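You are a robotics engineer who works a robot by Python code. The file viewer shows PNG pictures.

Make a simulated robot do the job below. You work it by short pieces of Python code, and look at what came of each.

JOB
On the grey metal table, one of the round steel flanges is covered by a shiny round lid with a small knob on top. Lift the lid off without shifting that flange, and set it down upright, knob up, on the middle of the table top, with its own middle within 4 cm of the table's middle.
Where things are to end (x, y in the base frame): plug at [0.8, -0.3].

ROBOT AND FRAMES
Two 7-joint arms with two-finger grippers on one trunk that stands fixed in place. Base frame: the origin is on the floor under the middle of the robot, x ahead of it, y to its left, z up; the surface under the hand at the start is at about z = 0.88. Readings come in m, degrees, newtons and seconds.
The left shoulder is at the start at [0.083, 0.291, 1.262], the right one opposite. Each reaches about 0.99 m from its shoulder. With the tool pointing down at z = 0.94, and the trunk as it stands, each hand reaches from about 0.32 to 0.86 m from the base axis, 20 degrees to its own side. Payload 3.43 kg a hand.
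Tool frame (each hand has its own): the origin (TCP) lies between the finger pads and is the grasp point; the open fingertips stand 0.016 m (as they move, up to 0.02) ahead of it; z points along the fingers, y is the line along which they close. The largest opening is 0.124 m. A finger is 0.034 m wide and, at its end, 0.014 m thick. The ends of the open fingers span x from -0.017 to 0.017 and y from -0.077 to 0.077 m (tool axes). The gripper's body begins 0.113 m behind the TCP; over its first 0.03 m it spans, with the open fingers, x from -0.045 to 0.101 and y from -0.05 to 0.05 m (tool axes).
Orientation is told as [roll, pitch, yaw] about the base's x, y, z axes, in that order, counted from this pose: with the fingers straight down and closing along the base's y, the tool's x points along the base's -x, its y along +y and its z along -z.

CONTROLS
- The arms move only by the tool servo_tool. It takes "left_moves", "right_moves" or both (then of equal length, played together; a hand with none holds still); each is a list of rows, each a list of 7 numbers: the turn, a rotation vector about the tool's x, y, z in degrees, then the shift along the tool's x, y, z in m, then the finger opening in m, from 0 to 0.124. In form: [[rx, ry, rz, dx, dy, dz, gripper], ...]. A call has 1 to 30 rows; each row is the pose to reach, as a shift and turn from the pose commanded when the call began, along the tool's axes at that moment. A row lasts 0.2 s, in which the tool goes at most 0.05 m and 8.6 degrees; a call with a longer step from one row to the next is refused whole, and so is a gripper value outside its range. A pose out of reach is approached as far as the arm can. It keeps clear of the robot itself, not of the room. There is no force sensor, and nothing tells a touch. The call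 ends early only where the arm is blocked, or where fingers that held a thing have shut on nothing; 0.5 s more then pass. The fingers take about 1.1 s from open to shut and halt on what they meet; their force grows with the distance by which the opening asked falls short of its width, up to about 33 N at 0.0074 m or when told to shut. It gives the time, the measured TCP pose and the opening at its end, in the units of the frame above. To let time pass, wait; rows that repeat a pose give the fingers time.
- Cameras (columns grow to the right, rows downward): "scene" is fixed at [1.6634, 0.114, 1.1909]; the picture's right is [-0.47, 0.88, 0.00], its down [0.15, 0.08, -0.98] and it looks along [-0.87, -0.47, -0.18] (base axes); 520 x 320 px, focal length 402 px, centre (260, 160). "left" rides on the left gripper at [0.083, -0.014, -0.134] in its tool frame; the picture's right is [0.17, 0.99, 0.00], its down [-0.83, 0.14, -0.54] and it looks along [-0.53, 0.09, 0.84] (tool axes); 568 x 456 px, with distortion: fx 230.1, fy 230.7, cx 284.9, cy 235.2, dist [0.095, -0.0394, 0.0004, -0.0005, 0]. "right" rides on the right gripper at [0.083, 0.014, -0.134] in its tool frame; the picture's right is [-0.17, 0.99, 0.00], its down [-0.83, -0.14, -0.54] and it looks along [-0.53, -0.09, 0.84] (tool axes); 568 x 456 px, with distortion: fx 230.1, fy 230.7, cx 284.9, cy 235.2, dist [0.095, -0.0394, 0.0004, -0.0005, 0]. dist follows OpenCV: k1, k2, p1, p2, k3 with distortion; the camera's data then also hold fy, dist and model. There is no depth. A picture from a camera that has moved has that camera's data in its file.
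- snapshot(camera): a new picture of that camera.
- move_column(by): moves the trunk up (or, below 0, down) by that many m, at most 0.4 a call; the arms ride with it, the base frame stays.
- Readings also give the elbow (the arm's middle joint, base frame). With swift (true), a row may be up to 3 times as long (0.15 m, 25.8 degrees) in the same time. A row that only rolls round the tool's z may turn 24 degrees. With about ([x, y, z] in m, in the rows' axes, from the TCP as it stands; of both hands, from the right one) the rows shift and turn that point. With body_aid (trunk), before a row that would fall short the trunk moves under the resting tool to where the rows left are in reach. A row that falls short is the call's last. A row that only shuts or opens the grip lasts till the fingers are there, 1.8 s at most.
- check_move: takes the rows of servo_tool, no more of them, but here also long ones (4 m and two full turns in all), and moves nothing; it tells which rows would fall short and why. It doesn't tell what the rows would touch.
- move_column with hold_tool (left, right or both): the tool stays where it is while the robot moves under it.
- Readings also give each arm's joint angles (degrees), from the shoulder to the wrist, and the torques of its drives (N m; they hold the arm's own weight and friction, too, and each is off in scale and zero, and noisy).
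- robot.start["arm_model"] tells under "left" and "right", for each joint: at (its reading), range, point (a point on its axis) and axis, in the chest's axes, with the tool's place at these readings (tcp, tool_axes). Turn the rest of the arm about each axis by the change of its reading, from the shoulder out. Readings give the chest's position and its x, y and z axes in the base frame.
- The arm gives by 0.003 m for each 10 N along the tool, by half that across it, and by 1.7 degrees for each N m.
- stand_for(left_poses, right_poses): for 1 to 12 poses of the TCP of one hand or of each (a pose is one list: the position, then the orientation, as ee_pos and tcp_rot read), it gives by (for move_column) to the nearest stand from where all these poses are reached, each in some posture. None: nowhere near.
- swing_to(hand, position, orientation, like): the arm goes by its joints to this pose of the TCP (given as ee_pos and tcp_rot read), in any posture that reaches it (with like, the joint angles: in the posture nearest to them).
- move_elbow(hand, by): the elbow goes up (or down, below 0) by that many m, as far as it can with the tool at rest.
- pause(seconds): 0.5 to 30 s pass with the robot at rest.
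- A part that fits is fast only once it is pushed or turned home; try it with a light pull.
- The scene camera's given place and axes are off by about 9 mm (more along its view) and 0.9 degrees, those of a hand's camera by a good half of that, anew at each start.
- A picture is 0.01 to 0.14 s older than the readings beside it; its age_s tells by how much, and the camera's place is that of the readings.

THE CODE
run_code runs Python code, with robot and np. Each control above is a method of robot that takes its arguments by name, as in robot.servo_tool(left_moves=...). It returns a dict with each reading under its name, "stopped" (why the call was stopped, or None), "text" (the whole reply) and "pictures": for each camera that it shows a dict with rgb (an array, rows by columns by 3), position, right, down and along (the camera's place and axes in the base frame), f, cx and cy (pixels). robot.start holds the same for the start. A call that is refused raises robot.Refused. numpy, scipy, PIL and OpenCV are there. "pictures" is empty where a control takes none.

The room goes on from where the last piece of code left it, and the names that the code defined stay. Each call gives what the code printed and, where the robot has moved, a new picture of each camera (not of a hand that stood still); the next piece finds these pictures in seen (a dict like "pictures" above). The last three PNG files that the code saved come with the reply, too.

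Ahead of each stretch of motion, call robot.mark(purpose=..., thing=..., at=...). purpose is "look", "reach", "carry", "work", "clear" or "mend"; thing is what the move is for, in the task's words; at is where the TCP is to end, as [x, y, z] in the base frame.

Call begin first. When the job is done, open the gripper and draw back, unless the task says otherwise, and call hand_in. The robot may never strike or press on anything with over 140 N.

Request:
begin()

```text
The code runs in /workdir/runs/start0.
clock: 0.0
left_ee_pos: [0.4326, -0.0139, 1.1697]
left_tcp_rot: [0.0, 0.0, -0.1]
left_opening: 0.1241
left_joint angles: [158.5, 2.0, -93.8, 101.5, -78.8, 37.4, -168.1]
left_joint torques: [20.28, 6.43, 10.07, -4.95, 0.03, 0.18, -0.17]
left_elbow: [0.3879, 0.271, 1.5003]
right_ee_pos: [0.5053, -0.4985, 1.1597]
right_tcp_rot: [0.0, 0.0, 0.0]
right_opening: 0.1239
right_joint angles: [6.3, 134.2, 25.0, 101.5, -74.7, 37.6, 125.7]
right_joint torques: [15.69, 11.85, 9.55, -4.67, -0.09, -0.03, 0.11]
right_elbow: [0.2219, -0.5587, 1.5065]
trunk travel left (down, up): [-0.419, 0.172]
chest position: [0.065, 0.0003, 1.2729]
chest axes: [[0.8684, 0.0, -0.4958], [0.0, 1.0, 0.0], [0.4958, 0.0, 0.8684]]
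at 0 s; pictures: scene, right, left
```

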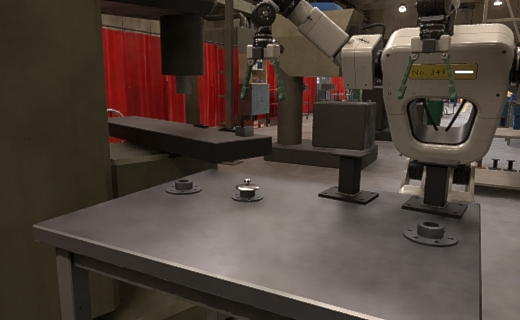

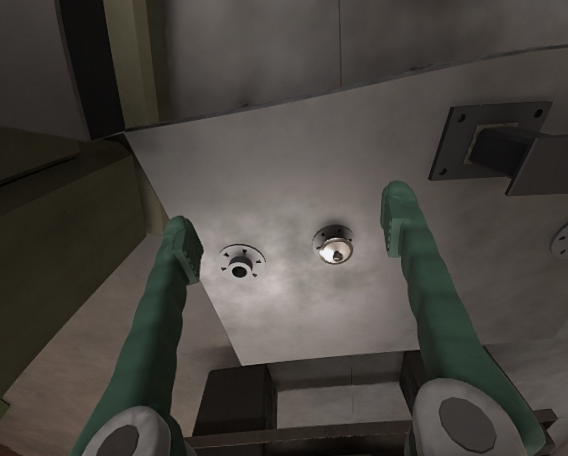

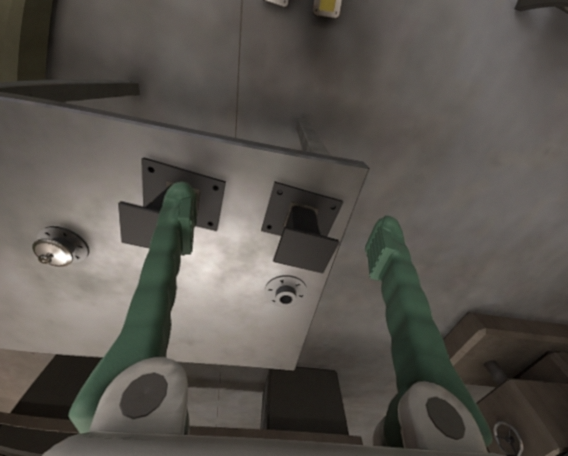

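```python
from PIL import Image
import cv2
S=robot.start
print(S.keys())
for k,p in S['pictures'].items():
    print(k,{a:(np.round(b,4).tolist() if not isinstance(b,str) else b) for a,b in p.items() if a!='rgb'})
    im=Image.fromarray(p['rgb']); im.resize((im.width*3,im.height*3),Image.BICUBIC).save(f'{k}0.png')
print(S['arm_model'])
```

```text
dict_keys(['stopped', 'text', 'clock', 'left_ee_pos', 'left_tcp_rot', 'left_opening', 'left_joint angles', 'left_joint torques', 'left_elbow', 'right_ee_pos', 'right_tcp_rot', 'right_opening', 'right_joint angles', 'right_joint torques', 'right_elbow', 'trunk travel left (down, up)', 'chest position', 'chest axes', 'pictures', 'arm_model'])
scene {'position': [1.6634, 0.114, 1.1909], 'right': [-0.473, 0.8811, 0.0], 'down': [0.1546, 0.083, -0.9845], 'along': [-0.8674, -0.4657, -0.1755], 'f': 401.6, 'cx': 260.0, 'cy': 160.0, 'age_s': 0.09}
right {'position': [0.4227, -0.4843, 1.2953], 'right': [0.1673, 0.9859, 0.002], 'down': [0.8304, -0.1419, 0.5387], 'along': [0.5314, -0.0885, -0.8425], 'f': 230.1, 'cx': 284.9, 'cy': 235.2, 'fy': 230.7, 'dist': [0.095, -0.0394, 0.0004, -0.0005, 0.0], 'model': 'radial', 'age_s': 0.022}
left {'position': [0.3503, -0.0256, 1.3046], 'right': [-0.164, 0.9865, -0.0005], 'down': [0.83, 0.1382, 0.5403], 'along': [0.5331, 0.0883, -0.8414], 'f': 230.1, 'cx': 284.9, 'cy': 235.2, 'fy': 230.7, 'dist': [0.095, -0.0394, 0.0004, -0.0005, 0.0], 'model': 'radial', 'age_s': 0.033}
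{'left': {'at': [158.47, 2.02, -93.82, 101.52, -78.84, 37.36, -168.14], 'range': [[-66.0, 170.0], [-23.0, 147.0], [-147.0, 147.0], [2.0, 144.0], [-84.0, 84.0], [-115.0, 115.0], [-172.0, 172.0]], 'point': [[0.02, 0.216, 0.0], [0.02, 0.291, 0.0], [0.0623, 0.295, 0.1073], [0.1636, 0.2725, 0.358], [0.1756, -0.0033, 0.3385], [0.2486, -0.0134, 0.3067], [0.2759, -0.0134, 0.2589]], 'axis': [[0.0, -1.0, 0.0], [-0.9302, 0.0, 0.3671], [-0.3668, -0.0353, -0.9296], [0.9273, 0.0666, -0.3684], [-0.3744, 0.1647, -0.9125], [0.1794, 0.9784, 0.1029], [-0.4958, -0.0005, 0.8684]], 'slides': [False, False, False, False, False, False, False], 'tcp': [0.3701, -0.0133, 0.0939], 'tool_axes': [[-0.8684, 0.0013, -0.4958], [0.0009, 1.0, 0.001], [0.4958, 0.0005, -0.8684]]}, 'right': {'at': [6.28, 134.2, 25.0, 101.53, -74.71, 37.6, 125.71], 'range': [[-66.0, 170.0], [-23.0, 147.0], [-147.0, 147.0], [2.0, 144.0], [-84.0, 84.0], [-115.0, 115.0], [-172.0, 172.0]], 'point': [[0.02, -0.2161, 0.0], [0.02, -0.291, 0.0], [0.0112, -0.3737, 0.08], [0.0185, -0.5574, 0.2795], [0.2596, -0.4593, 0.3737], [0.316, -0.499, 0.3326], [0.3433, -0.499, 0.2849]], 'axis': [[0.0, -1.0, 0.0], [-0.994, 0.0, -0.1094], [-0.0763, -0.7169, 0.693], [-0.4912, 0.6319, 0.5996], [0.0987, -0.6435, 0.759], [0.7053, 0.5833, 0.4029], [0.4961, 0.0, -0.8683]], 'slides': [False, False, False, False, False, False, False], 'tcp': [0.4375, -0.4991, 0.1199], 'tool_axes': [[-0.8683, 0.0004, -0.4961], [0.0003, 1.0, 0.0002], [0.4961, 0.0, -0.8683]]}}
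at 0 s; pictures: scene0.png, right0.png, left0.png
```

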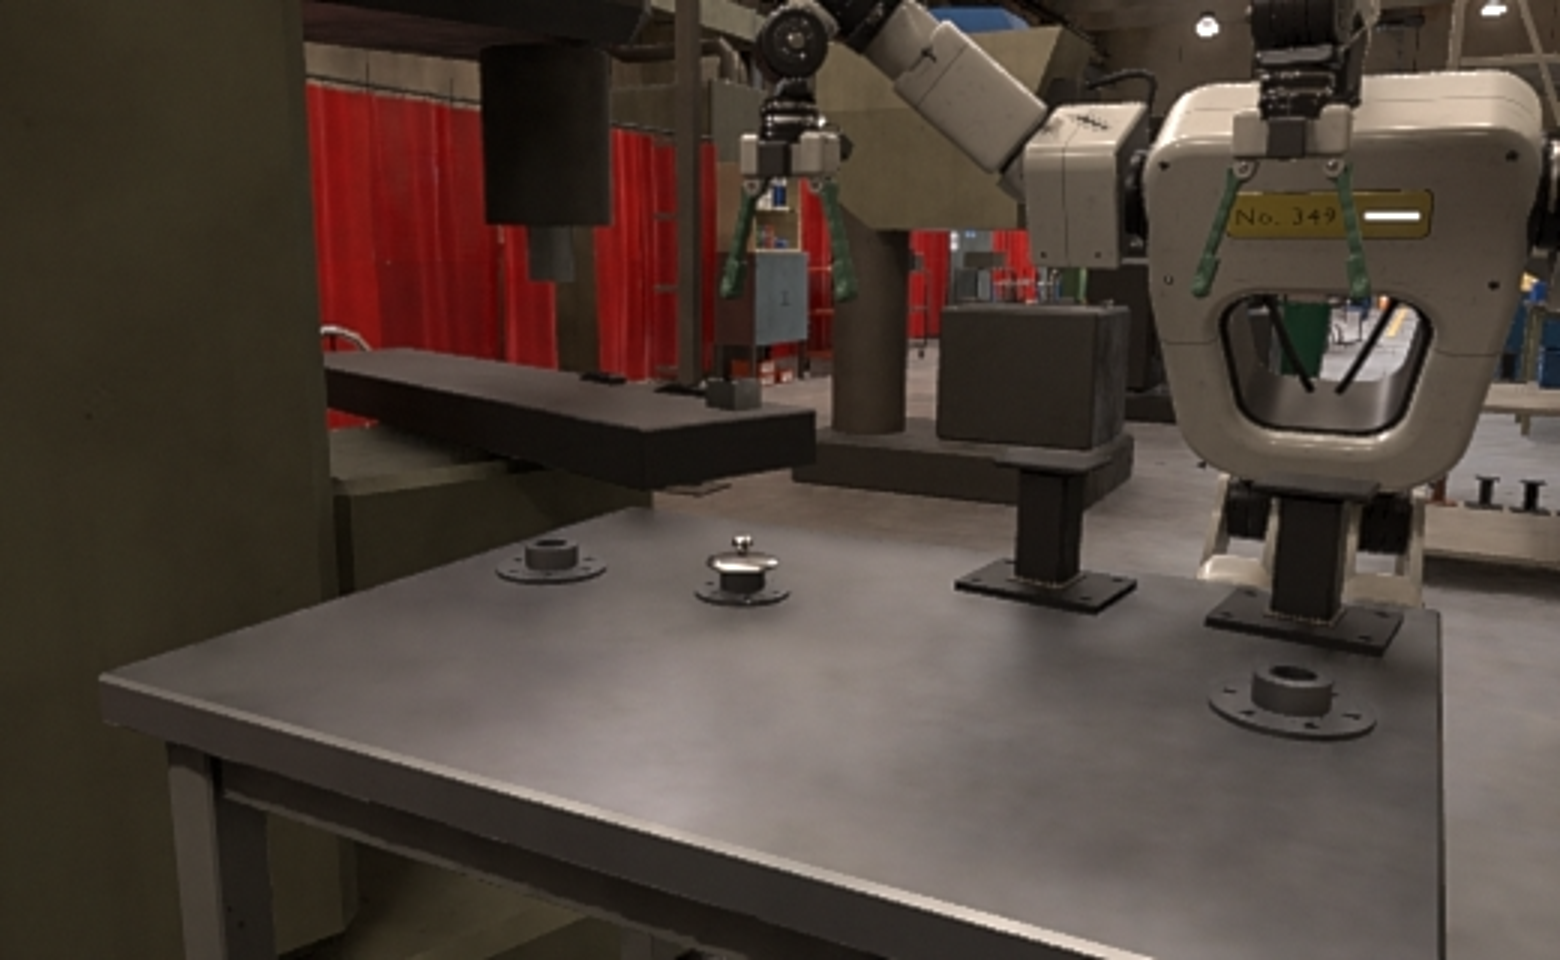

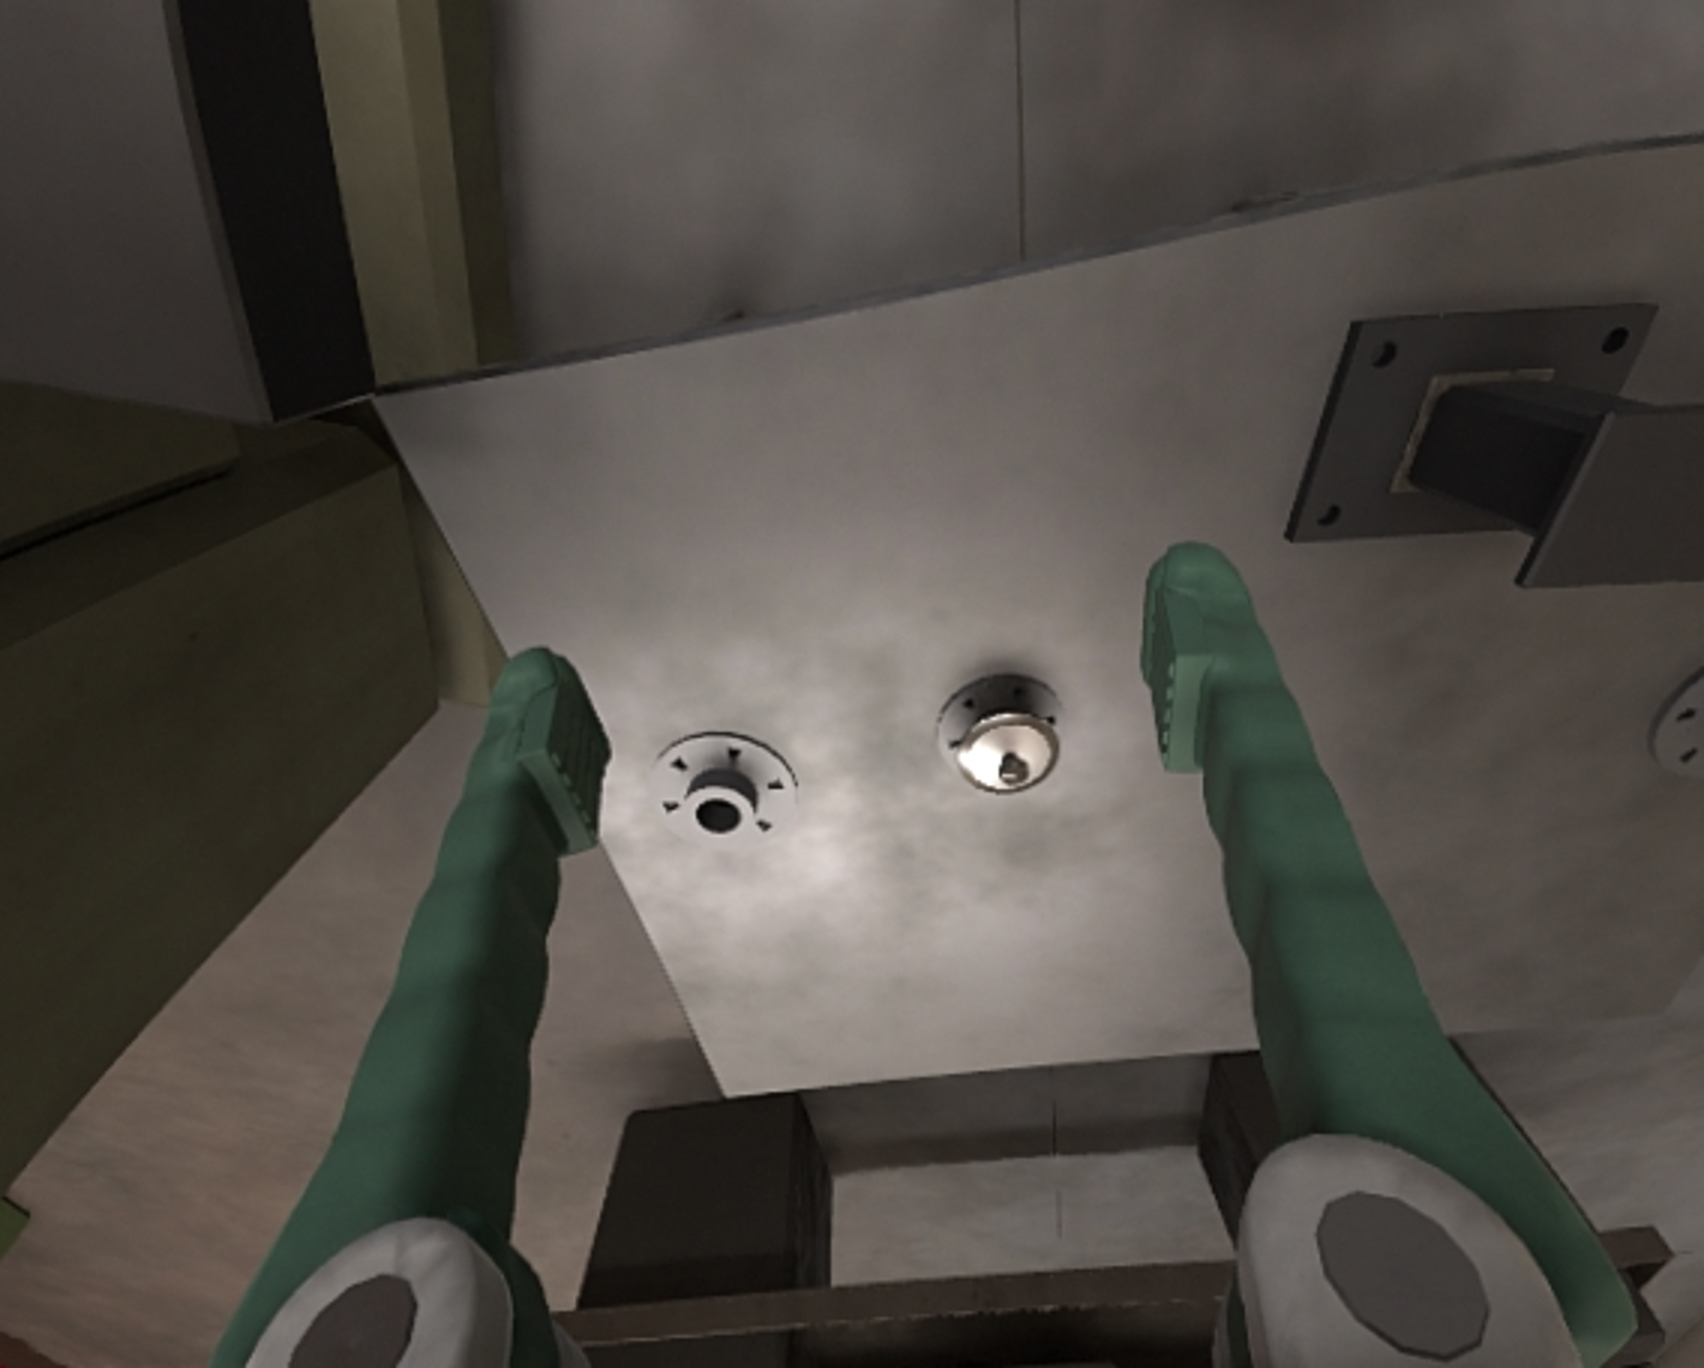

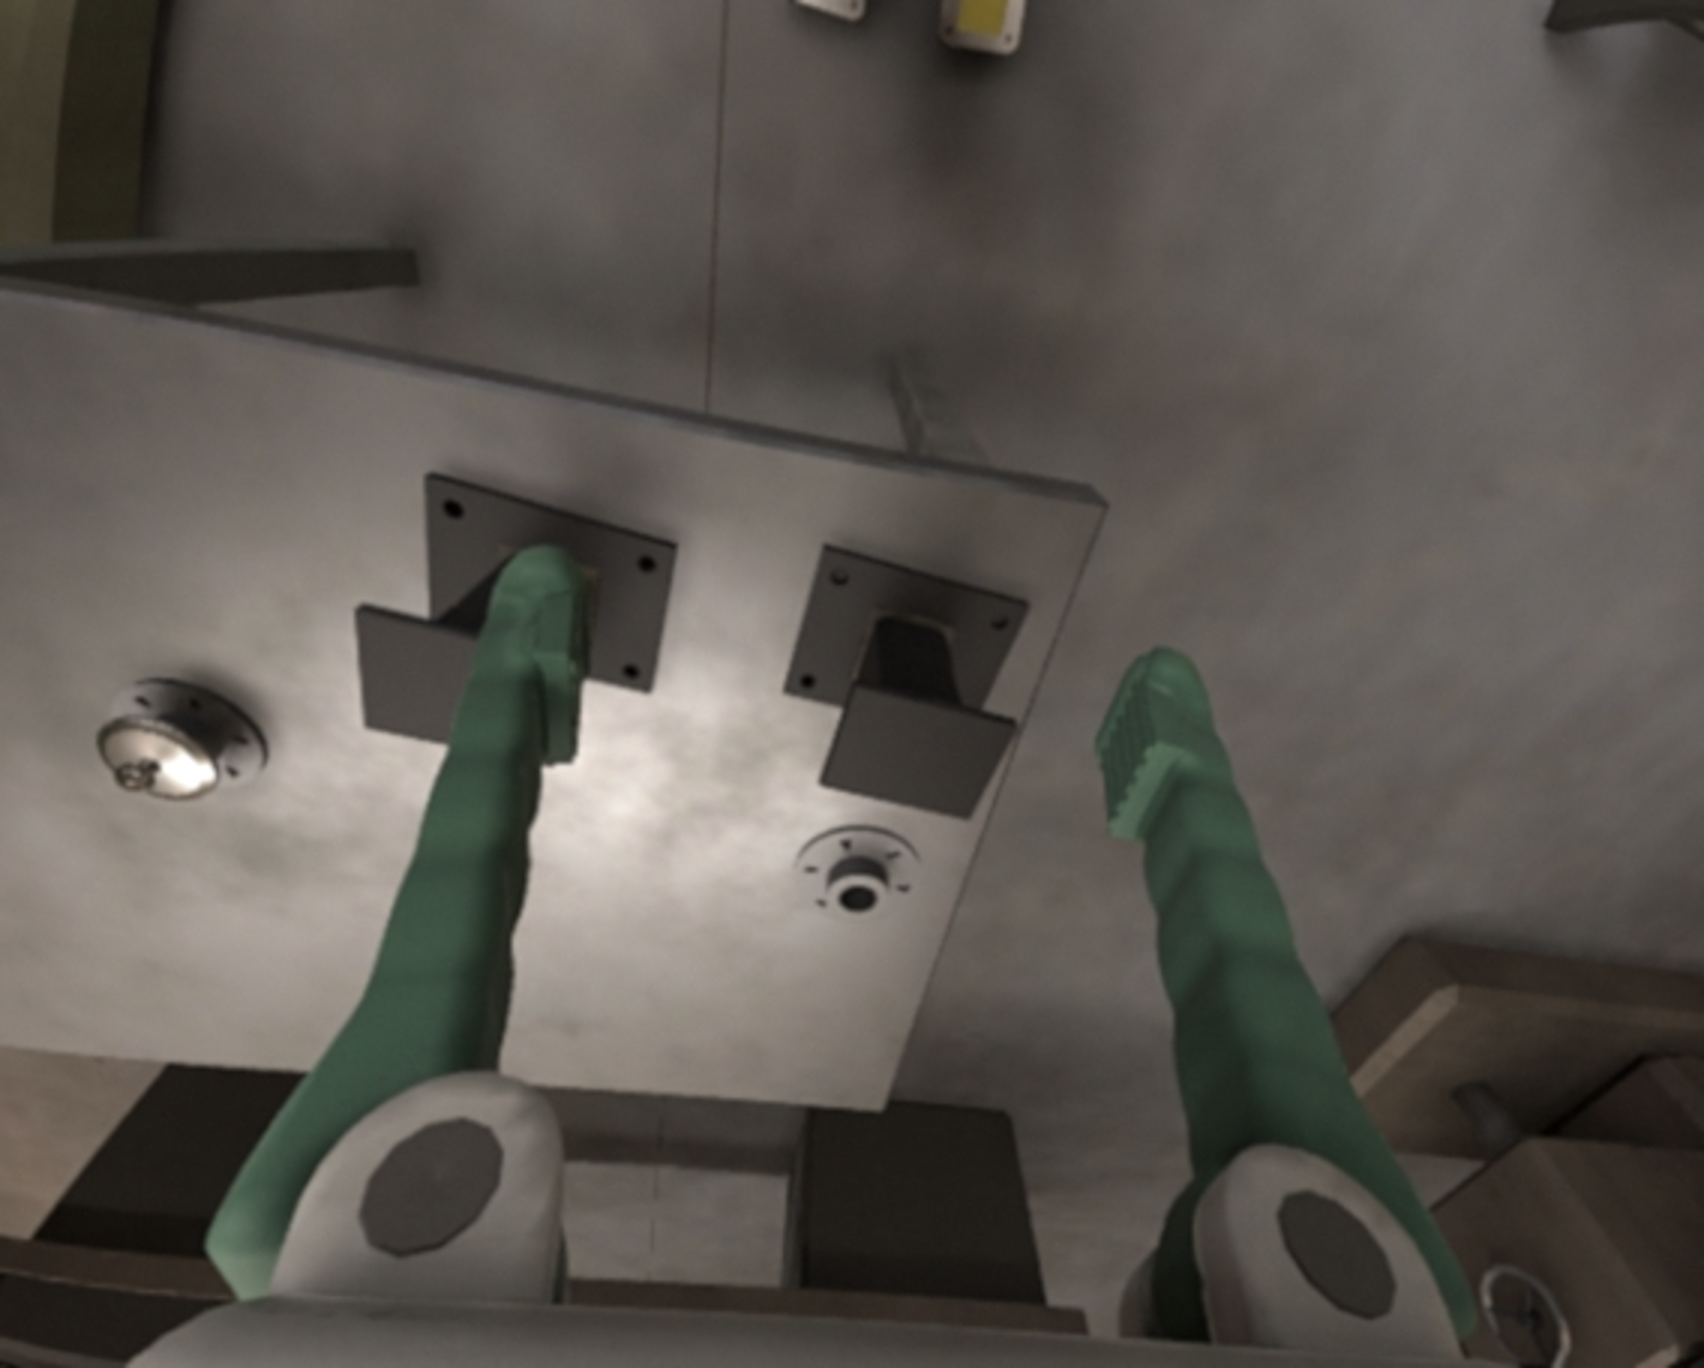

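```python
P0=S['pictures']
def ray(p,u,v):
    if 'dist' in p:
        K=np.array([[p['f'],0,p['cx']],[0,p['fy'],p['cy']],[0,0,1.]])
        x,y=cv2.undistortPointsIter(np.array([[[u,v]]],float),K,np.array(p['dist'],float),None,None,(cv2.TERM_CRITERIA_COUNT|cv2.TERM_CRITERIA_EPS,100,1e-9))[0,0]
    else:
        x,y=(u-p['cx'])/p['f'],(v-p['cy'])/p['f']
    d=np.array(p['along'])+x*np.array(p['right'])+y*np.array(p['down'])
    return np.array(p['position'],float),d/np.linalg.norm(d)
def proj(p,X):
    X=np.atleast_2d(X)-np.array(p['position'])
    c=np.stack([X@np.array(p['right']),X@np.array(p['down']),X@np.array(p['along'])],1)
    if 'dist' in p:
        K=np.array([[p['f'],0,p['cx']],[0,p['fy'],p['cy']],[0,0,1.]])
        return cv2.projectPoints(c,np.zeros(3),np.zeros(3),K,np.array(p['dist'],float))[0][:,0]
    return np.stack([p['cx']+p['f']*c[:,0]/c[:,2],p['cy']+p['f']*c[:,1]/c[:,2]],1)
def onz(p,u,v,z):
    o,d=ray(p,u,v); return o+d*(z-o[2])/d[2]
def tri(rs):
    A=np.zeros((3,3));b=np.zeros(3)
    for o,d in rs:
        M=np.eye(3)-np.outer(d,d);A+=M;b+=M@o
    X=np.linalg.solve(A,b)
    return X,[round(float(np.linalg.norm(np.cross(X-o,d))),4) for o,d in rs]
def crop(p,u,v,r,name,s=12):
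    im=Image.fromarray(p['rgb']).crop((u-r,v-r,u+r,v+r)).resize((2*r*s,2*r*s),Image.BICUBIC); im.save(name); print(name,'origin',u-r,v-r,'scale',s)
def c3(u,v): return (u+.5)/3-.5,(v+.5)/3-.5
for nm,l in {'near right':[('scene',637,507),('right',374,398)],'far right':[('scene',101,677),('right',725,1097)],'near left':[('scene',1438,612),('left',1107,506)],'far left':[('left',885,1110),('right',1668,1014)],'knob':[('scene',742,543),('right',1013,770),('left',131,775)],'flangeR':[('scene',551,543),('right',718,815)],'flangeL':[('scene',1293,673),('left',857,898)]}.items():
    X,e=tri([ray(P0[k],*c3(u,v)) for k,u,v in l]); print(nm,X.round(4),e,[onz(P0[k],*c3(u,v),.88).round(3) for k,u,v in l])
crop(P0['scene'],247,190,28,'a.png',16);crop(P0['right'],334,245,30,'b.png',16);crop(P0['left'],60,246,36,'c.png',14)
```

```text
near right [ 0.4475 -0.7419  0.8942] [0.0012, 0.0012] [array([ 0.387, -0.785,  0.88 ]), array([ 0.448, -0.75 ,  0.88 ])]
far right [ 1.1414 -0.7462  0.8854] [0.0015, 0.0015] [array([ 1.131, -0.765,  0.88 ]), array([ 1.148, -0.748,  0.88 ])]
near left [0.4511 0.1422 0.8828] [0.0023, 0.0023] [array([0.444, 0.14 , 0.88 ]), array([0.452, 0.146, 0.88 ])]
far left [1.1145 0.1335 0.8962] [0.0013, 0.0013] [array([1.142, 0.139, 0.88 ]), array([1.145, 0.16 , 0.88 ])]
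knob [ 0.7129 -0.4336  0.937 ] [0.0035, 0.0045, 0.0027] [array([ 0.503, -0.56 ,  0.88 ]), array([ 0.76, -0.42,  0.88]), array([ 0.766, -0.497,  0.88 ])]
flangeR [ 0.7383 -0.6399  0.9172] [0.0034, 0.0034] [array([ 0.606, -0.752,  0.88 ]), array([ 0.766, -0.652,  0.88 ])]
flangeL [0.7829 0.0477 0.9105] [0.0005, 0.0005] [array([0.687, 0.041, 0.88 ]), array([0.816, 0.053, 0.88 ])]
a.png origin 219 162 scale 16
b.png origin 304 215 scale 16
c.png origin 24 210 scale 14
at 0 s; pictures: a.png, b.png, c.png
```

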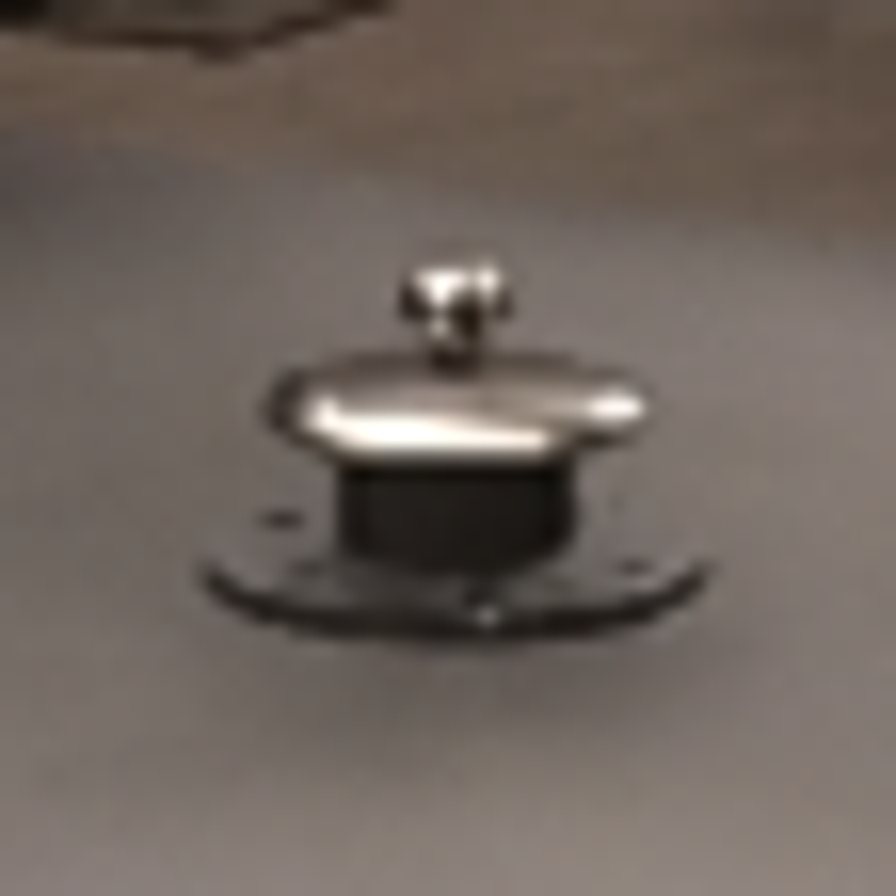

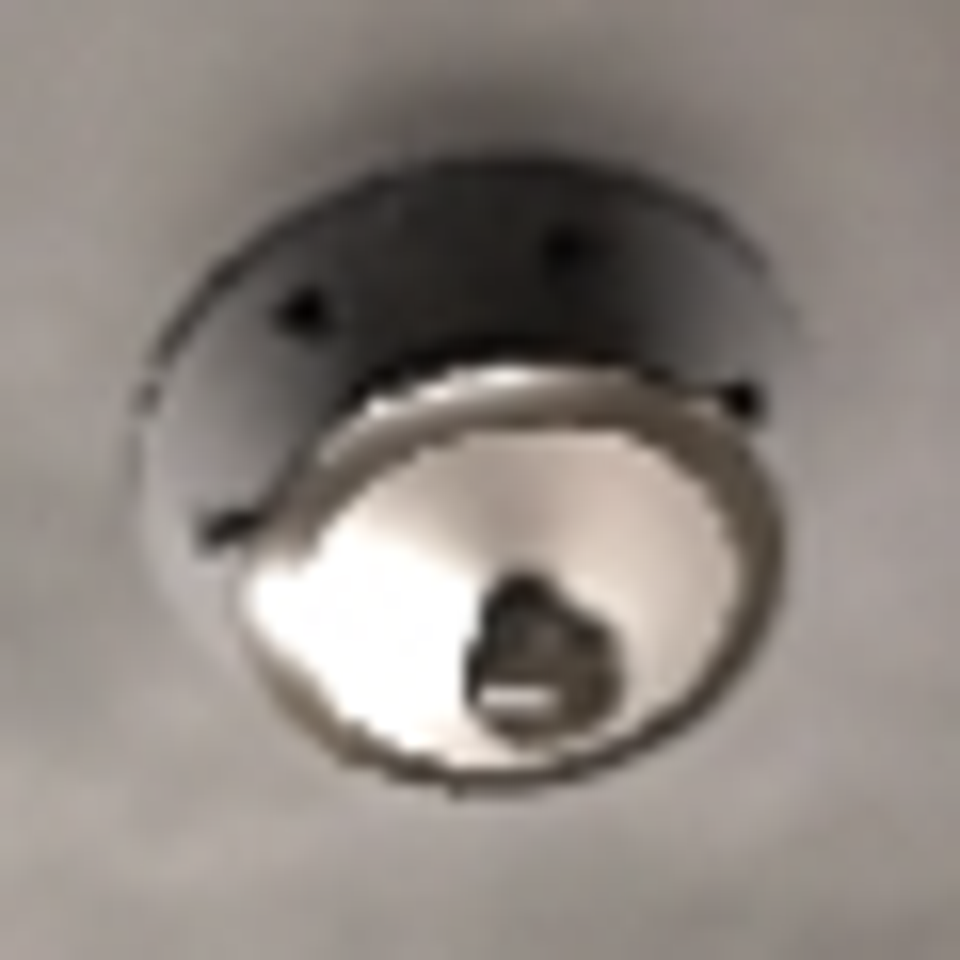

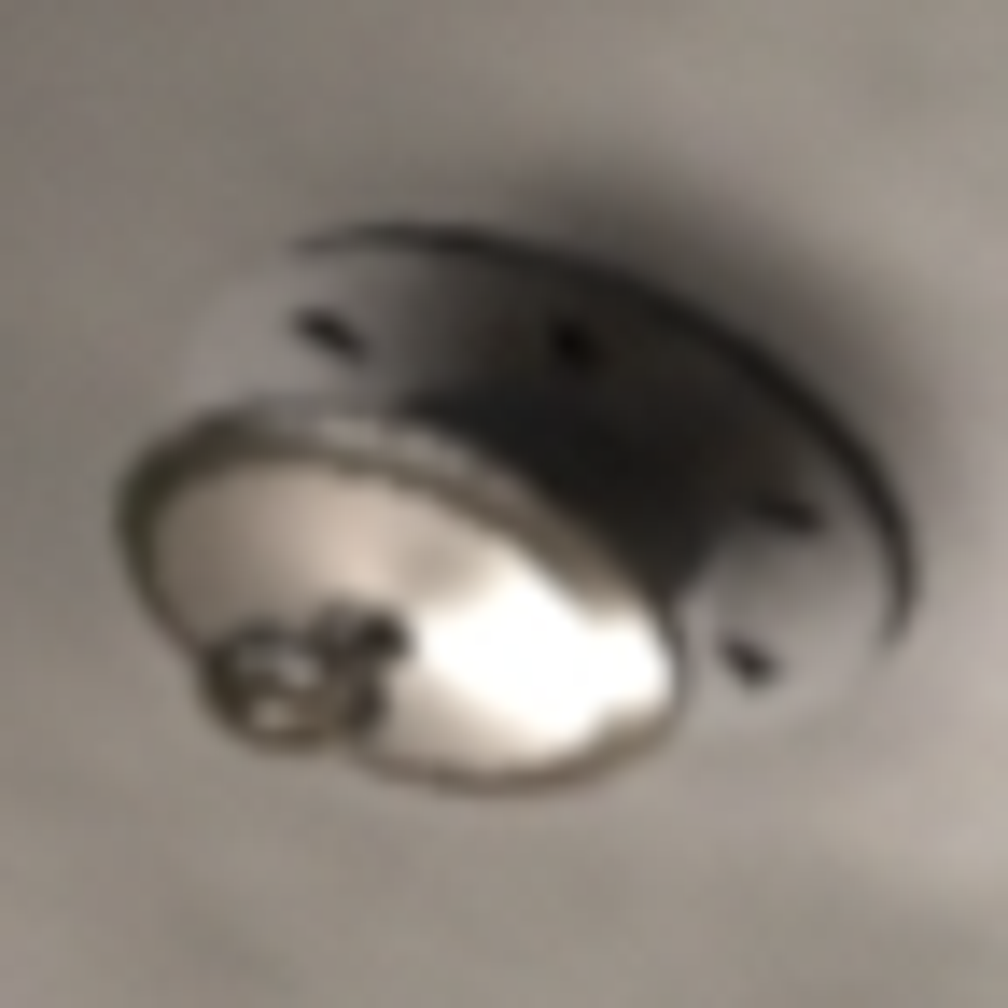

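```python
from scipy.spatial.transform import Rotation as Rot
R0=np.diag([-1.,1,-1])
def Rof(rpy): return Rot.from_euler('xyz',rpy,degrees=True).as_matrix()@R0
def rows_from(p0,r0,poses):
    Ra=Rof(r0);out=[]
    for p,r,g in poses:
        rv=Rot.from_matrix(Ra.T@Rof(r)).as_rotvec(degrees=True)
        out.append([*map(float,rv),*map(float,Ra.T@(np.array(p)-np.array(p0))),float(g)])
    return out
p0=np.array(S['right_ee_pos']);r0=np.array(S['right_tcp_rot'])
for r in ([0,0,0],[0,-10,0],[0,-15,0]):
    poses=[([.713,-.434,1.0],r,.05),([.713,-.434,.946],r,.05),([.713,-.434,1.01],r,.05),([.8,-.3,1.0],r,.05),([.8,-.3,.92],r,.05),([.8,-.3,1.02],r,.05)]
    c=robot.check_move(right_moves=rows_from(p0,r0,poses)); print(r,c['text'])
    print(robot.stand_for(right_poses=[[*p,*r] for p,r,g in poses])['text'])
crop(P0['right'],185,250,45,'a.png',10);crop(P0['right'],398,220,45,'b.png',10);crop(P0['scene'],263,70,40,'c.png',12)
```

```text
[0, 0, 0] right hand would fall short: row 1, 2, 3, 4, 5, 6 (row 1: joint 2, 5 at its end (1 is at the shoulder); short by 0.028 m and 0.0 degrees; the last pose is in reach with the trunk moved by -0.05 m; with body_aid the robot looks for a place from which the rows are in reach)
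by: None
[0, -10, 0] right hand would fall short: row 4, 5, 6 (row 4: joint 2, 5 at its end (1 is at the shoulder); short by 0.109 m and 0.0 degrees; another posture of the arm reaches the last pose; with body_aid the robot looks for a place from which the rows are in reach)
by: -0.2
[0, -15, 0] right hand would fall short: row 4, 5, 6 (row 4: joint 2 at its end (1 is at the shoulder); short by 0.078 m and 0.0 degrees; another posture of the arm reaches the last pose; with body_aid the robot looks for a place from which the rows are in reach)
by: -0.2
a.png origin 140 205 scale 10
b.png origin 353 175 scale 10
c.png origin 223 30 scale 12
at 0 s; pictures: scene, a.png, b.png, c.png
```

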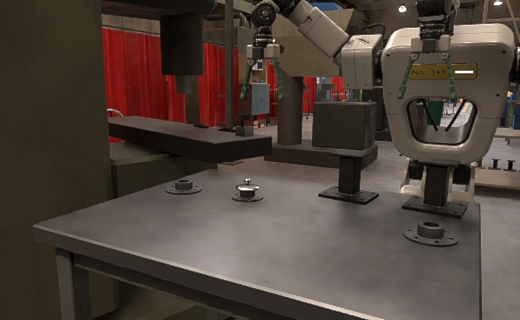

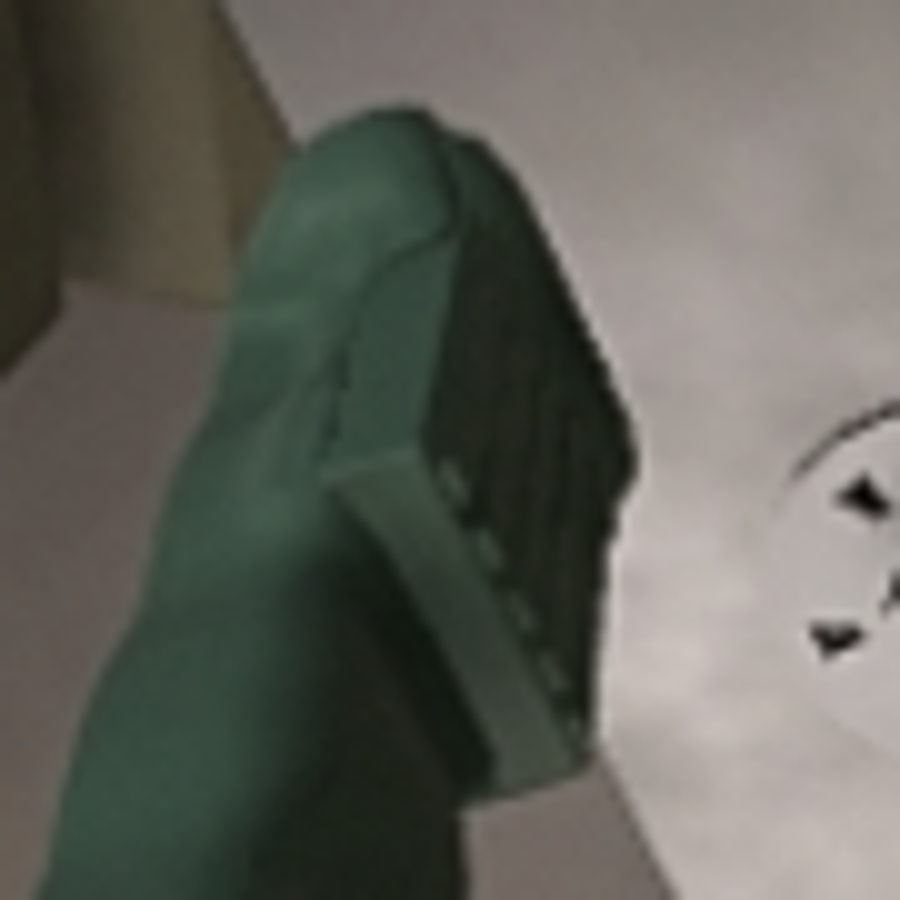

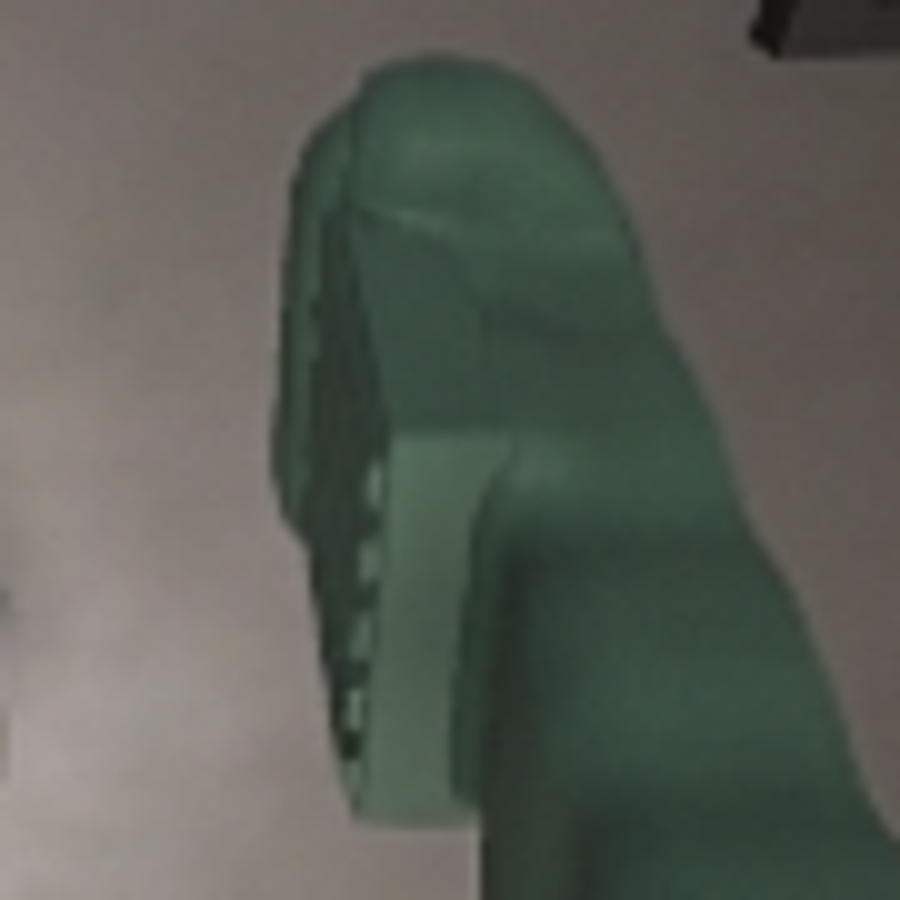

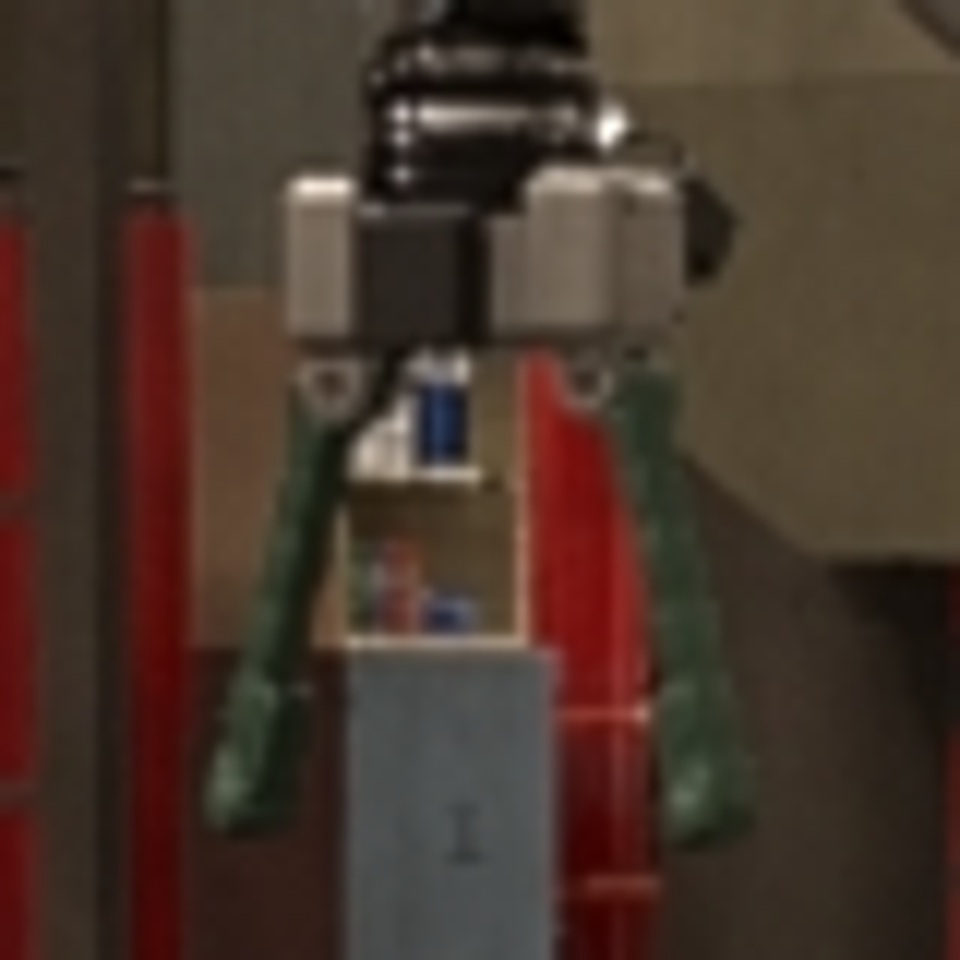

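```python
from scipy.optimize import least_squares
AM=S['arm_model']
def fk(q,hand='right',cp=None,ca=None,pts=False):
    m=AM[hand];R=np.eye(3);t=np.zeros(3);P=[]
    for i in range(7):
        pt=np.array(m['point'][i]);ax=np.array(m['axis'][i]);ax=ax/np.linalg.norm(ax)
        P.append(R@pt+t)
        Ri=Rot.from_rotvec(ax*np.radians(q[i]-m['at'][i])).as_matrix()
        t=t+R@(pt-Ri@pt);R=R@Ri
    cp=np.array(S['chest position']) if cp is None else cp
    C=np.array(S['chest axes']).T if ca is None else ca
    p=cp+C@(R@np.array(m['tcp'])+t);Rt=C@R@np.array(m['tool_axes']).T
    if pts: return p,Rt,[cp+C@x for x in P]
    return p,Rt
q0=np.array(S['right_joint angles'])
print(fk(q0,pts=True))
lim=np.array(AM['right']['range'])
def ik(p,r,qi,margin=3,cp=None,ca=None):
    Rt=Rof(r)
    def f(q):
        a,B=fk(q,cp=cp,ca=ca)
        return np.r_[(a-p)*1000,Rot.from_matrix(Rt.T@B).as_rotvec(degrees=True)*5,(q-qi)*.01]
    s=least_squares(f,np.clip(qi,lim[:,0]+margin+.1,lim[:,1]-margin-.1),bounds=(lim[:,0]+margin,lim[:,1]-margin),max_nfev=60)
    return s.x,np.linalg.norm(s.fun[:6])
for r in ([0,0,0],[0,-10,0],[0,-20,0],[0,-25,0],[0,-30,0],[0,-20,20],[0,-20,40],[0,-20,-20]):
    q=q0
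    print(r)
    for p in ([.713,-.434,1.0],[.713,-.434,.946],[.8,-.3,.98],[.8,-.3,.92]):
        q,e=ik(np.array(p),r,q);print('  ',p,q.round(0),round(e,1),fk(q,pts=True)[2][3].round(2))
```

```text
(array([ 0.50458407, -0.49886261,  1.16035423]), array([[-9.99997486e-01,  4.78668244e-04,  1.10236868e-03],
       [ 5.19178861e-04,  9.99999935e-01,  1.48140393e-04],
       [-1.10229172e-03,  1.73487446e-04, -9.99997529e-01]]), [array([ 0.082368, -0.2158  ,  1.262984]), array([ 0.082368, -0.2907  ,  1.262984]), array([ 0.1143643 , -0.3734    ,  1.33683021]), array([ 0.21955651, -0.5571    ,  1.5064934 ]), array([ 0.47569693, -0.45909993,  1.46894008]), array([ 0.50433608, -0.49879889,  1.4053025 ]), array([ 0.50443728, -0.49879076,  1.35034455])])
[0, 0, 0]
   [0.713, -0.434, 1.0] [-46. 144.  68.  60. -81.  16. 114.] 22.9 [ 0.4  -0.49  1.33]
   [0.713, -0.434, 0.946] [-54. 144.  76.  57. -81.  10. 111.] 19.6 [ 0.41 -0.49  1.29]
   [0.8, -0.3, 0.98] [-56. 144.  87.  69. -76.   2. 123.] 103.6 [ 0.41 -0.49  1.28]
   [0.8, -0.3, 0.92] [-62. 144.  88.  68. -72.  -1. 122.] 103.8 [ 0.41 -0.49  1.25]
[0, -10, 0]
   [0.713, -0.434, 1.0] [-35. 144.  48.  73. -61.  21. 128.] 0.0 [ 0.39 -0.5   1.38]
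   [0.713, -0.434, 0.946] [-41. 144.  48.  73. -57.  18. 129.] 0.0 [ 0.39 -0.5   1.35]
   [0.8, -0.3, 0.98] [-57. 144.  89.  71. -72.  -4. 124.] 71.5 [ 0.41 -0.49  1.28]
   [0.8, -0.3, 0.92] [-63. 144.  89.  70. -68.  -7. 122.] 72.0 [ 0.41 -0.49  1.25]
[0, -20, 0]
   [0.713, -0.434, 1.0] [-27. 141.  35.  88. -44.  12. 138.] 0.0 [ 0.36 -0.52  1.41]
   [0.713, -0.434, 0.946] [-33. 141.  35.  87. -40.   8. 139.] 0.0 [ 0.37 -0.52  1.38]
   [0.8, -0.3, 0.98] [-59. 144.  90.  74. -69. -11. 125.] 40.9 [ 0.41 -0.49  1.27]
   [0.8, -0.3, 0.92] [-63. 144.  87.  73. -62. -12. 124.] 42.0 [ 0.41 -0.49  1.25]
[0, -25, 0]
   [0.713, -0.434, 1.0] [-26. 138.  35.  93. -41.   5. 139.] 0.0 [ 0.34 -0.53  1.41]
   [0.713, -0.434, 0.946] [-32. 138.  35.  91. -37.   1. 139.] 0.0 [ 0.36 -0.53  1.38]
   [0.8, -0.3, 0.98] [-60. 144.  91.  75. -67. -16. 125.] 26.4 [ 0.41 -0.49  1.26]
   [0.8, -0.3, 0.92] [-63. 144.  85.  75. -59. -16. 125.] 28.1 [ 0.41 -0.49  1.24]
[0, -30, 0]
   [0.713, -0.434, 1.0] [-25. 135.  34.  97. -38.  -2. 140.] 0.0 [ 0.33 -0.55  1.41]
   [0.713, -0.434, 0.946] [-32. 136.  34.  96. -33.  -6. 139.] 0.0 [ 0.35 -0.55  1.38]
   [0.8, -0.3, 0.98] [-61. 144.  92.  77. -65. -20. 126.] 12.5 [ 0.41 -0.49  1.26]
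   [0.8, -0.3, 0.92] [-63. 144.  83.  77. -56. -19. 126.] 15.1 [ 0.41 -0.49  1.24]
[0, -20, 20]
   [0.713, -0.434, 1.0] [-27. 139.  34.  85. -39.  19. 117.] 0.0 [ 0.35 -0.53  1.41]
   [0.713, -0.434, 0.946] [-33. 139.  34.  84. -35.  16. 117.] 0.0 [ 0.36 -0.53  1.38]
   [0.8, -0.3, 0.98] [-58. 144.  89.  70. -66.  -3. 103.] 31.3 [ 0.41 -0.49  1.27]
   [0.8, -0.3, 0.92] [-63. 144.  86.  69. -60.  -5. 102.] 32.6 [ 0.41 -0.49  1.25]
[0, -20, 40]
   [0.713, -0.434, 1.0] [-28. 140.  31.  80. -35.  30.  97.] 0.0 [ 0.35 -0.53  1.4 ]
   [0.713, -0.434, 0.946] [-34. 139.  32.  79. -31.  26.  97.] 0.0 [ 0.37 -0.53  1.37]
   [0.8, -0.3, 0.98] [-57. 144.  86.  66. -65.   6.  82.] 32.5 [ 0.41 -0.49  1.28]
   [0.8, -0.3, 0.92] [-63. 144.  86.  65. -60.   3.  80.] 34.0 [ 0.41 -0.49  1.25]
[0, -20, -20]
   [0.713, -0.434, 1.0] [-29. 144.  39.  87. -52.   8. 159.] 0.0 [ 0.37 -0.5   1.41]
   [0.713, -0.434, 0.946] [-35. 144.  39.  86. -48.   4. 159.] 0.0 [ 0.39 -0.5   1.38]
   [0.8, -0.3, 0.98] [-59. 144.  91.  76. -72. -17. 146.] 59.2 [ 0.41 -0.49  1.27]
   [0.8, -0.3, 0.92] [-63. 144.  87.  76. -65. -18. 145.] 60.2 [ 0.41 -0.49  1.25]
at 0 s; pictures: none, as the robot has not moved
```

```python
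rng=np.random.default_rng(0)
def sols(p,r,n=14,margin=3,cp=None,ca=None):
    out=[]
    for i in range(n):
        qi=rng.uniform(lim[:,0],lim[:,1]); q,e=ik(np.array(p),r,qi,margin,cp,ca); out.append((e,q))
    out.sort(key=lambda a:a[0]); return out
for r in ([0,0,0],[0,-5,0],[0,-10,0],[0,-15,0],[0,-20,0]):
    print(r)
    for e,q in sols([.8,-.3,.925],r)[:6]: print('  ',round(e,1),q.round(0),fk(q,pts=True)[2][3].round(2))
```

```text
[0, 0, 0]
   0.0 [102.  -2.  -4.  22.  38. -95. -34.] [ 0.46 -0.27  1.18]
   0.0 [109.  -4.   2.   7.  42. -86. -39.] [ 0.47 -0.27  1.22]
   19.4 [ 124.    2. -144.   23.  -63.   49.  123.] [ 0.47 -0.29  1.26]
   19.4 [ 124.   -1.  144.   23.   63.   49. -124.] [ 0.47 -0.3   1.27]
   103.7 [-61. 144.  88.  68. -72.  -1. 122.] [ 0.41 -0.49  1.26]
   103.7 [-61. 144.  88.  68. -72.  -1. 122.] [ 0.41 -0.49  1.26]
[0, -5, 0]
   0.0 [100.   5.   5.  27. -57. -93.  50.] [ 0.45 -0.33  1.16]
   0.0 [  91.    0.   -6.   44.   26. -101.  -23.] [ 0.43 -0.29  1.11]
   0.7 [ 123.    2. -144.   22.  -61.   48.  124.] [ 0.47 -0.29  1.26]
   0.7 [ 124.    2. -144.   23.  -61.   48.  124.] [ 0.47 -0.29  1.26]
   0.8 [ 123.   -0.  144.   22.   61.   48. -126.] [ 0.47 -0.31  1.26]
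   0.8 [ 123.   -0.  144.   22.   61.   48. -126.] [ 0.47 -0.31  1.26]
[0, -10, 0]
   0.0 [117.   7. -83.  14. -79.  -8.  95.] [ 0.47 -0.31  1.25]
   0.0 [111.  10. -39.  16. -79. -49.  82.] [ 0.46 -0.34  1.23]
   0.0 [ 121.   10. -104.   26.  -75.    9.  108.] [ 0.47 -0.33  1.26]
   0.0 [118.  -2.  87.   5.  79.  -4. -92.] [ 0.47 -0.31  1.25]
   71.8 [-63. 144.  89.  70. -68.  -7. 122.] [ 0.41 -0.49  1.25]
   71.8 [-63. 144.  89.  70. -68.  -7. 122.] [ 0.41 -0.49  1.25]
[0, -15, 0]
   0.0 [ 84.   0. -10.  57.  45. -99. -37.] [ 0.41 -0.29  1.06]
   0.0 [121.  20. -99.  46. -71.  -0. 117.] [ 0.46 -0.39  1.26]
   0.0 [ 82.   1.  -7.  61.  30. -99. -24.] [ 0.41 -0.29  1.05]
   0.0 [ 82.   1.  -7.  61.  29. -99. -24.] [ 0.41 -0.29  1.05]
   0.0 [ 125.   19. -113.   50.  -64.    9.  125.] [ 0.46 -0.39  1.29]
   0.0 [110.  18. -64.  38. -81. -28. 102.] [ 0.45 -0.38  1.21]
[0, -20, 0]
   0.0 [112.  25. -78.  54. -74. -20. 113.] [ 0.44 -0.42  1.22]
   0.0 [ 79.   0.   9.  67. -35. -97.  27.] [ 0.39 -0.3   1.03]
   0.0 [107.  24. -64.  51. -79. -30. 108.] [ 0.44 -0.42  1.2 ]
   0.0 [ 77.   0.   3.  70.  -9. -97.   6.] [ 0.39 -0.29  1.02]
   0.0 [ 77.   0.   2.  70.  -3. -97.   1.] [ 0.39 -0.29  1.02]
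   0.0 [110.  24. -72.  53. -76. -24. 111.] [ 0.44 -0.42  1.21]
at 0 s; pictures: none, as the robot has not moved
```

```python
for r in ([0,-22,26],[0,-26,26],[0,-28,26],[0,-30,26],[0,-33,26],[0,-36,26]):
    poses=[([.70,-.44,1.0],r,.05),([.713,-.434,.946],r,.05),([.713,-.434,1.0],r,.05),([.795,-.302,.98],r,.05),([.795,-.302,.92],r,.05)]
    c=robot.check_move(right_moves=rows_from(p0,r0,poses)); print(r,c['text'])
for r in ([0,0,0],[0,-5,0],[0,-10,0],[0,-15,0],[0,-20,0],[0,-15,20]):
    print(r,[robot.stand_for(right_poses=[[x,-.3,.93,*r]])['text'] for x in (.75,.8,.85,.9)])
for r in ([0,-10,0],[0,-15,0]):
    qe,e=ik(np.array([.70,-.434,1.02]),r,np.array([130,40,-120,70,-70,20,125.]))
    print(r,qe.round(0),e)
    for s in np.linspace(0,1,9):
        q=q0+(qe-q0)*s; a,B,Pp=fk(q,pts=True); print('   ',a.round(3),Rot.from_matrix(B@R0).as_euler('xyz',degrees=True).round(0),Pp[3].round(2))
```

```text
[0, -22, 26] right hand would fall short: row 4, 5 (row 4: joint 2 at its end (1 is at the shoulder); short by 0.014 m and 0.0 degrees; another posture of the arm reaches the last pose; with body_aid the robot looks for a place from which the rows are in reach)
[0, -26, 26] every row is in reach
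[0, -28, 26] every row is in reach
[0, -30, 26] every row is in reach
[0, -33, 26] every row is in reach
[0, -36, 26] every row is in reach
[0, 0, 0] ['by: -0.2', 'by: None', 'by: None', 'by: None']
[0, -5, 0] ['by: -0.2', 'by: -0.2', 'by: None', 'by: None']
[0, -10, 0] ['by: -0.2', 'by: -0.2', 'by: -0.3', 'by: None']
[0, -15, 0] ['by: -0.1', 'by: -0.2', 'by: -0.2', 'by: None']
[0, -20, 0] ['by: 0.0', 'by: -0.2', 'by: -0.2', 'by: -0.2']
[0, -15, 20] ['by: -0.1', 'by: -0.2', 'by: -0.2', 'by: None']
[0, -10, 0] [ 142.   40. -119.   74.  -72.   14.  123.] 0.00036887023789194777
    [ 0.505 -0.499  1.16 ] [ 0. -0. -0.] [ 0.22 -0.56  1.51]
    [ 0.467 -0.605  1.152] [  7.  -5. -17.] [ 0.14 -0.61  1.47]
    [ 0.436 -0.656  1.095] [ 17.  -5. -28.] [ 0.09 -0.65  1.4 ]
    [ 0.439 -0.647  1.015] [ 25.  -1. -33.] [ 0.09 -0.67  1.32]
    [ 0.474 -0.592  0.947] [ 31.   3. -31.] [ 0.13 -0.67  1.25]
    [ 0.528 -0.516  0.91 ] [ 32.   5. -24.] [ 0.2  -0.66  1.22]
    [ 0.584 -0.45   0.908] [ 28.   3. -15.] [ 0.28 -0.62  1.23]
    [ 0.641 -0.419  0.941] [17. -3. -7.] [ 0.34 -0.57  1.28]
    [ 0.7   -0.434  1.02 ] [  0. -10.  -0.] [ 0.38 -0.52  1.36]
[0, -15, 0] [ 142.   45. -117.   81.  -69.    8.  127.] 0.0009188936592760467
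    [ 0.505 -0.499  1.16 ] [ 0. -0. -0.] [ 0.22 -0.56  1.51]
    [ 0.469 -0.603  1.154] [  6.  -6. -16.] [ 0.14 -0.61  1.47]
    [ 0.439 -0.654  1.101] [ 15.  -7. -28.] [ 0.09 -0.65  1.4 ]
    [ 0.441 -0.649  1.025] [ 23.  -3. -33.] [ 0.08 -0.67  1.33]
    [ 0.477 -0.599  0.959] [ 28.  -0. -31.] [ 0.12 -0.68  1.26]
    [ 0.53  -0.527  0.923] [ 30.   1. -25.] [ 0.18 -0.66  1.22]
    [ 0.588 -0.461  0.92 ] [ 26.  -2. -17.] [ 0.26 -0.63  1.23]
    [ 0.644 -0.426  0.95 ] [16. -8. -8.] [ 0.32 -0.59  1.28]
    [ 0.7   -0.434  1.02 ] [  0. -15.   0.] [ 0.36 -0.54  1.36]
at 0 s; pictures: scene
```

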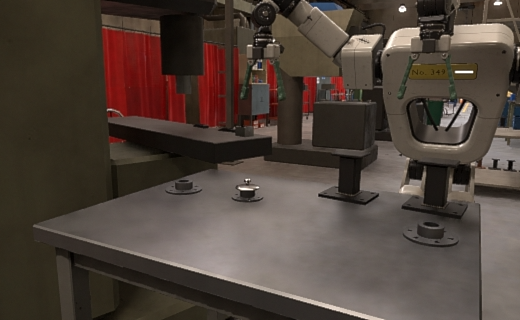

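```python
for yaw in (22,28,34):
  for t in (25,27,29):
    r=[0,-t,yaw]
    poses=[([.69,-.446,.99],r,.05),([.711,-.435,.946],r,.05),([.711,-.435,1.0],r,.05),([.798,-.301,.97],r,.05),([.798,-.301,.93],r,.05),([.798,-.301,.905],r,.05)]
    c=robot.check_move(right_moves=rows_from(p0,r0,poses)); print(r,c['text'][:150])
```

```text
[0, -25, 22] right hand would fall short: row 6 (row 6: joint 2 at its end (1 is at the shoulder); short by 0.023 m and 0.0 degrees; another posture of the arm rea
[0, -27, 22] every row is in reach
[0, -29, 22] every row is in reach
[0, -25, 28] right hand would fall short: row 6 (row 6: joint 2 at its end (1 is at the shoulder); short by 0.016 m and 0.0 degrees; another posture of the arm rea
[0, -27, 28] every row is in reach
[0, -29, 28] every row is in reach
[0, -25, 34] right hand would fall short: row 5, 6 (row 5: joint 2 at its end (1 is at the shoulder); short by 0.01 m and 0.0 degrees; another posture of the arm r
[0, -27, 34] every row is in reach
[0, -29, 34] every row is in reach
at 0 s; pictures: scene
```

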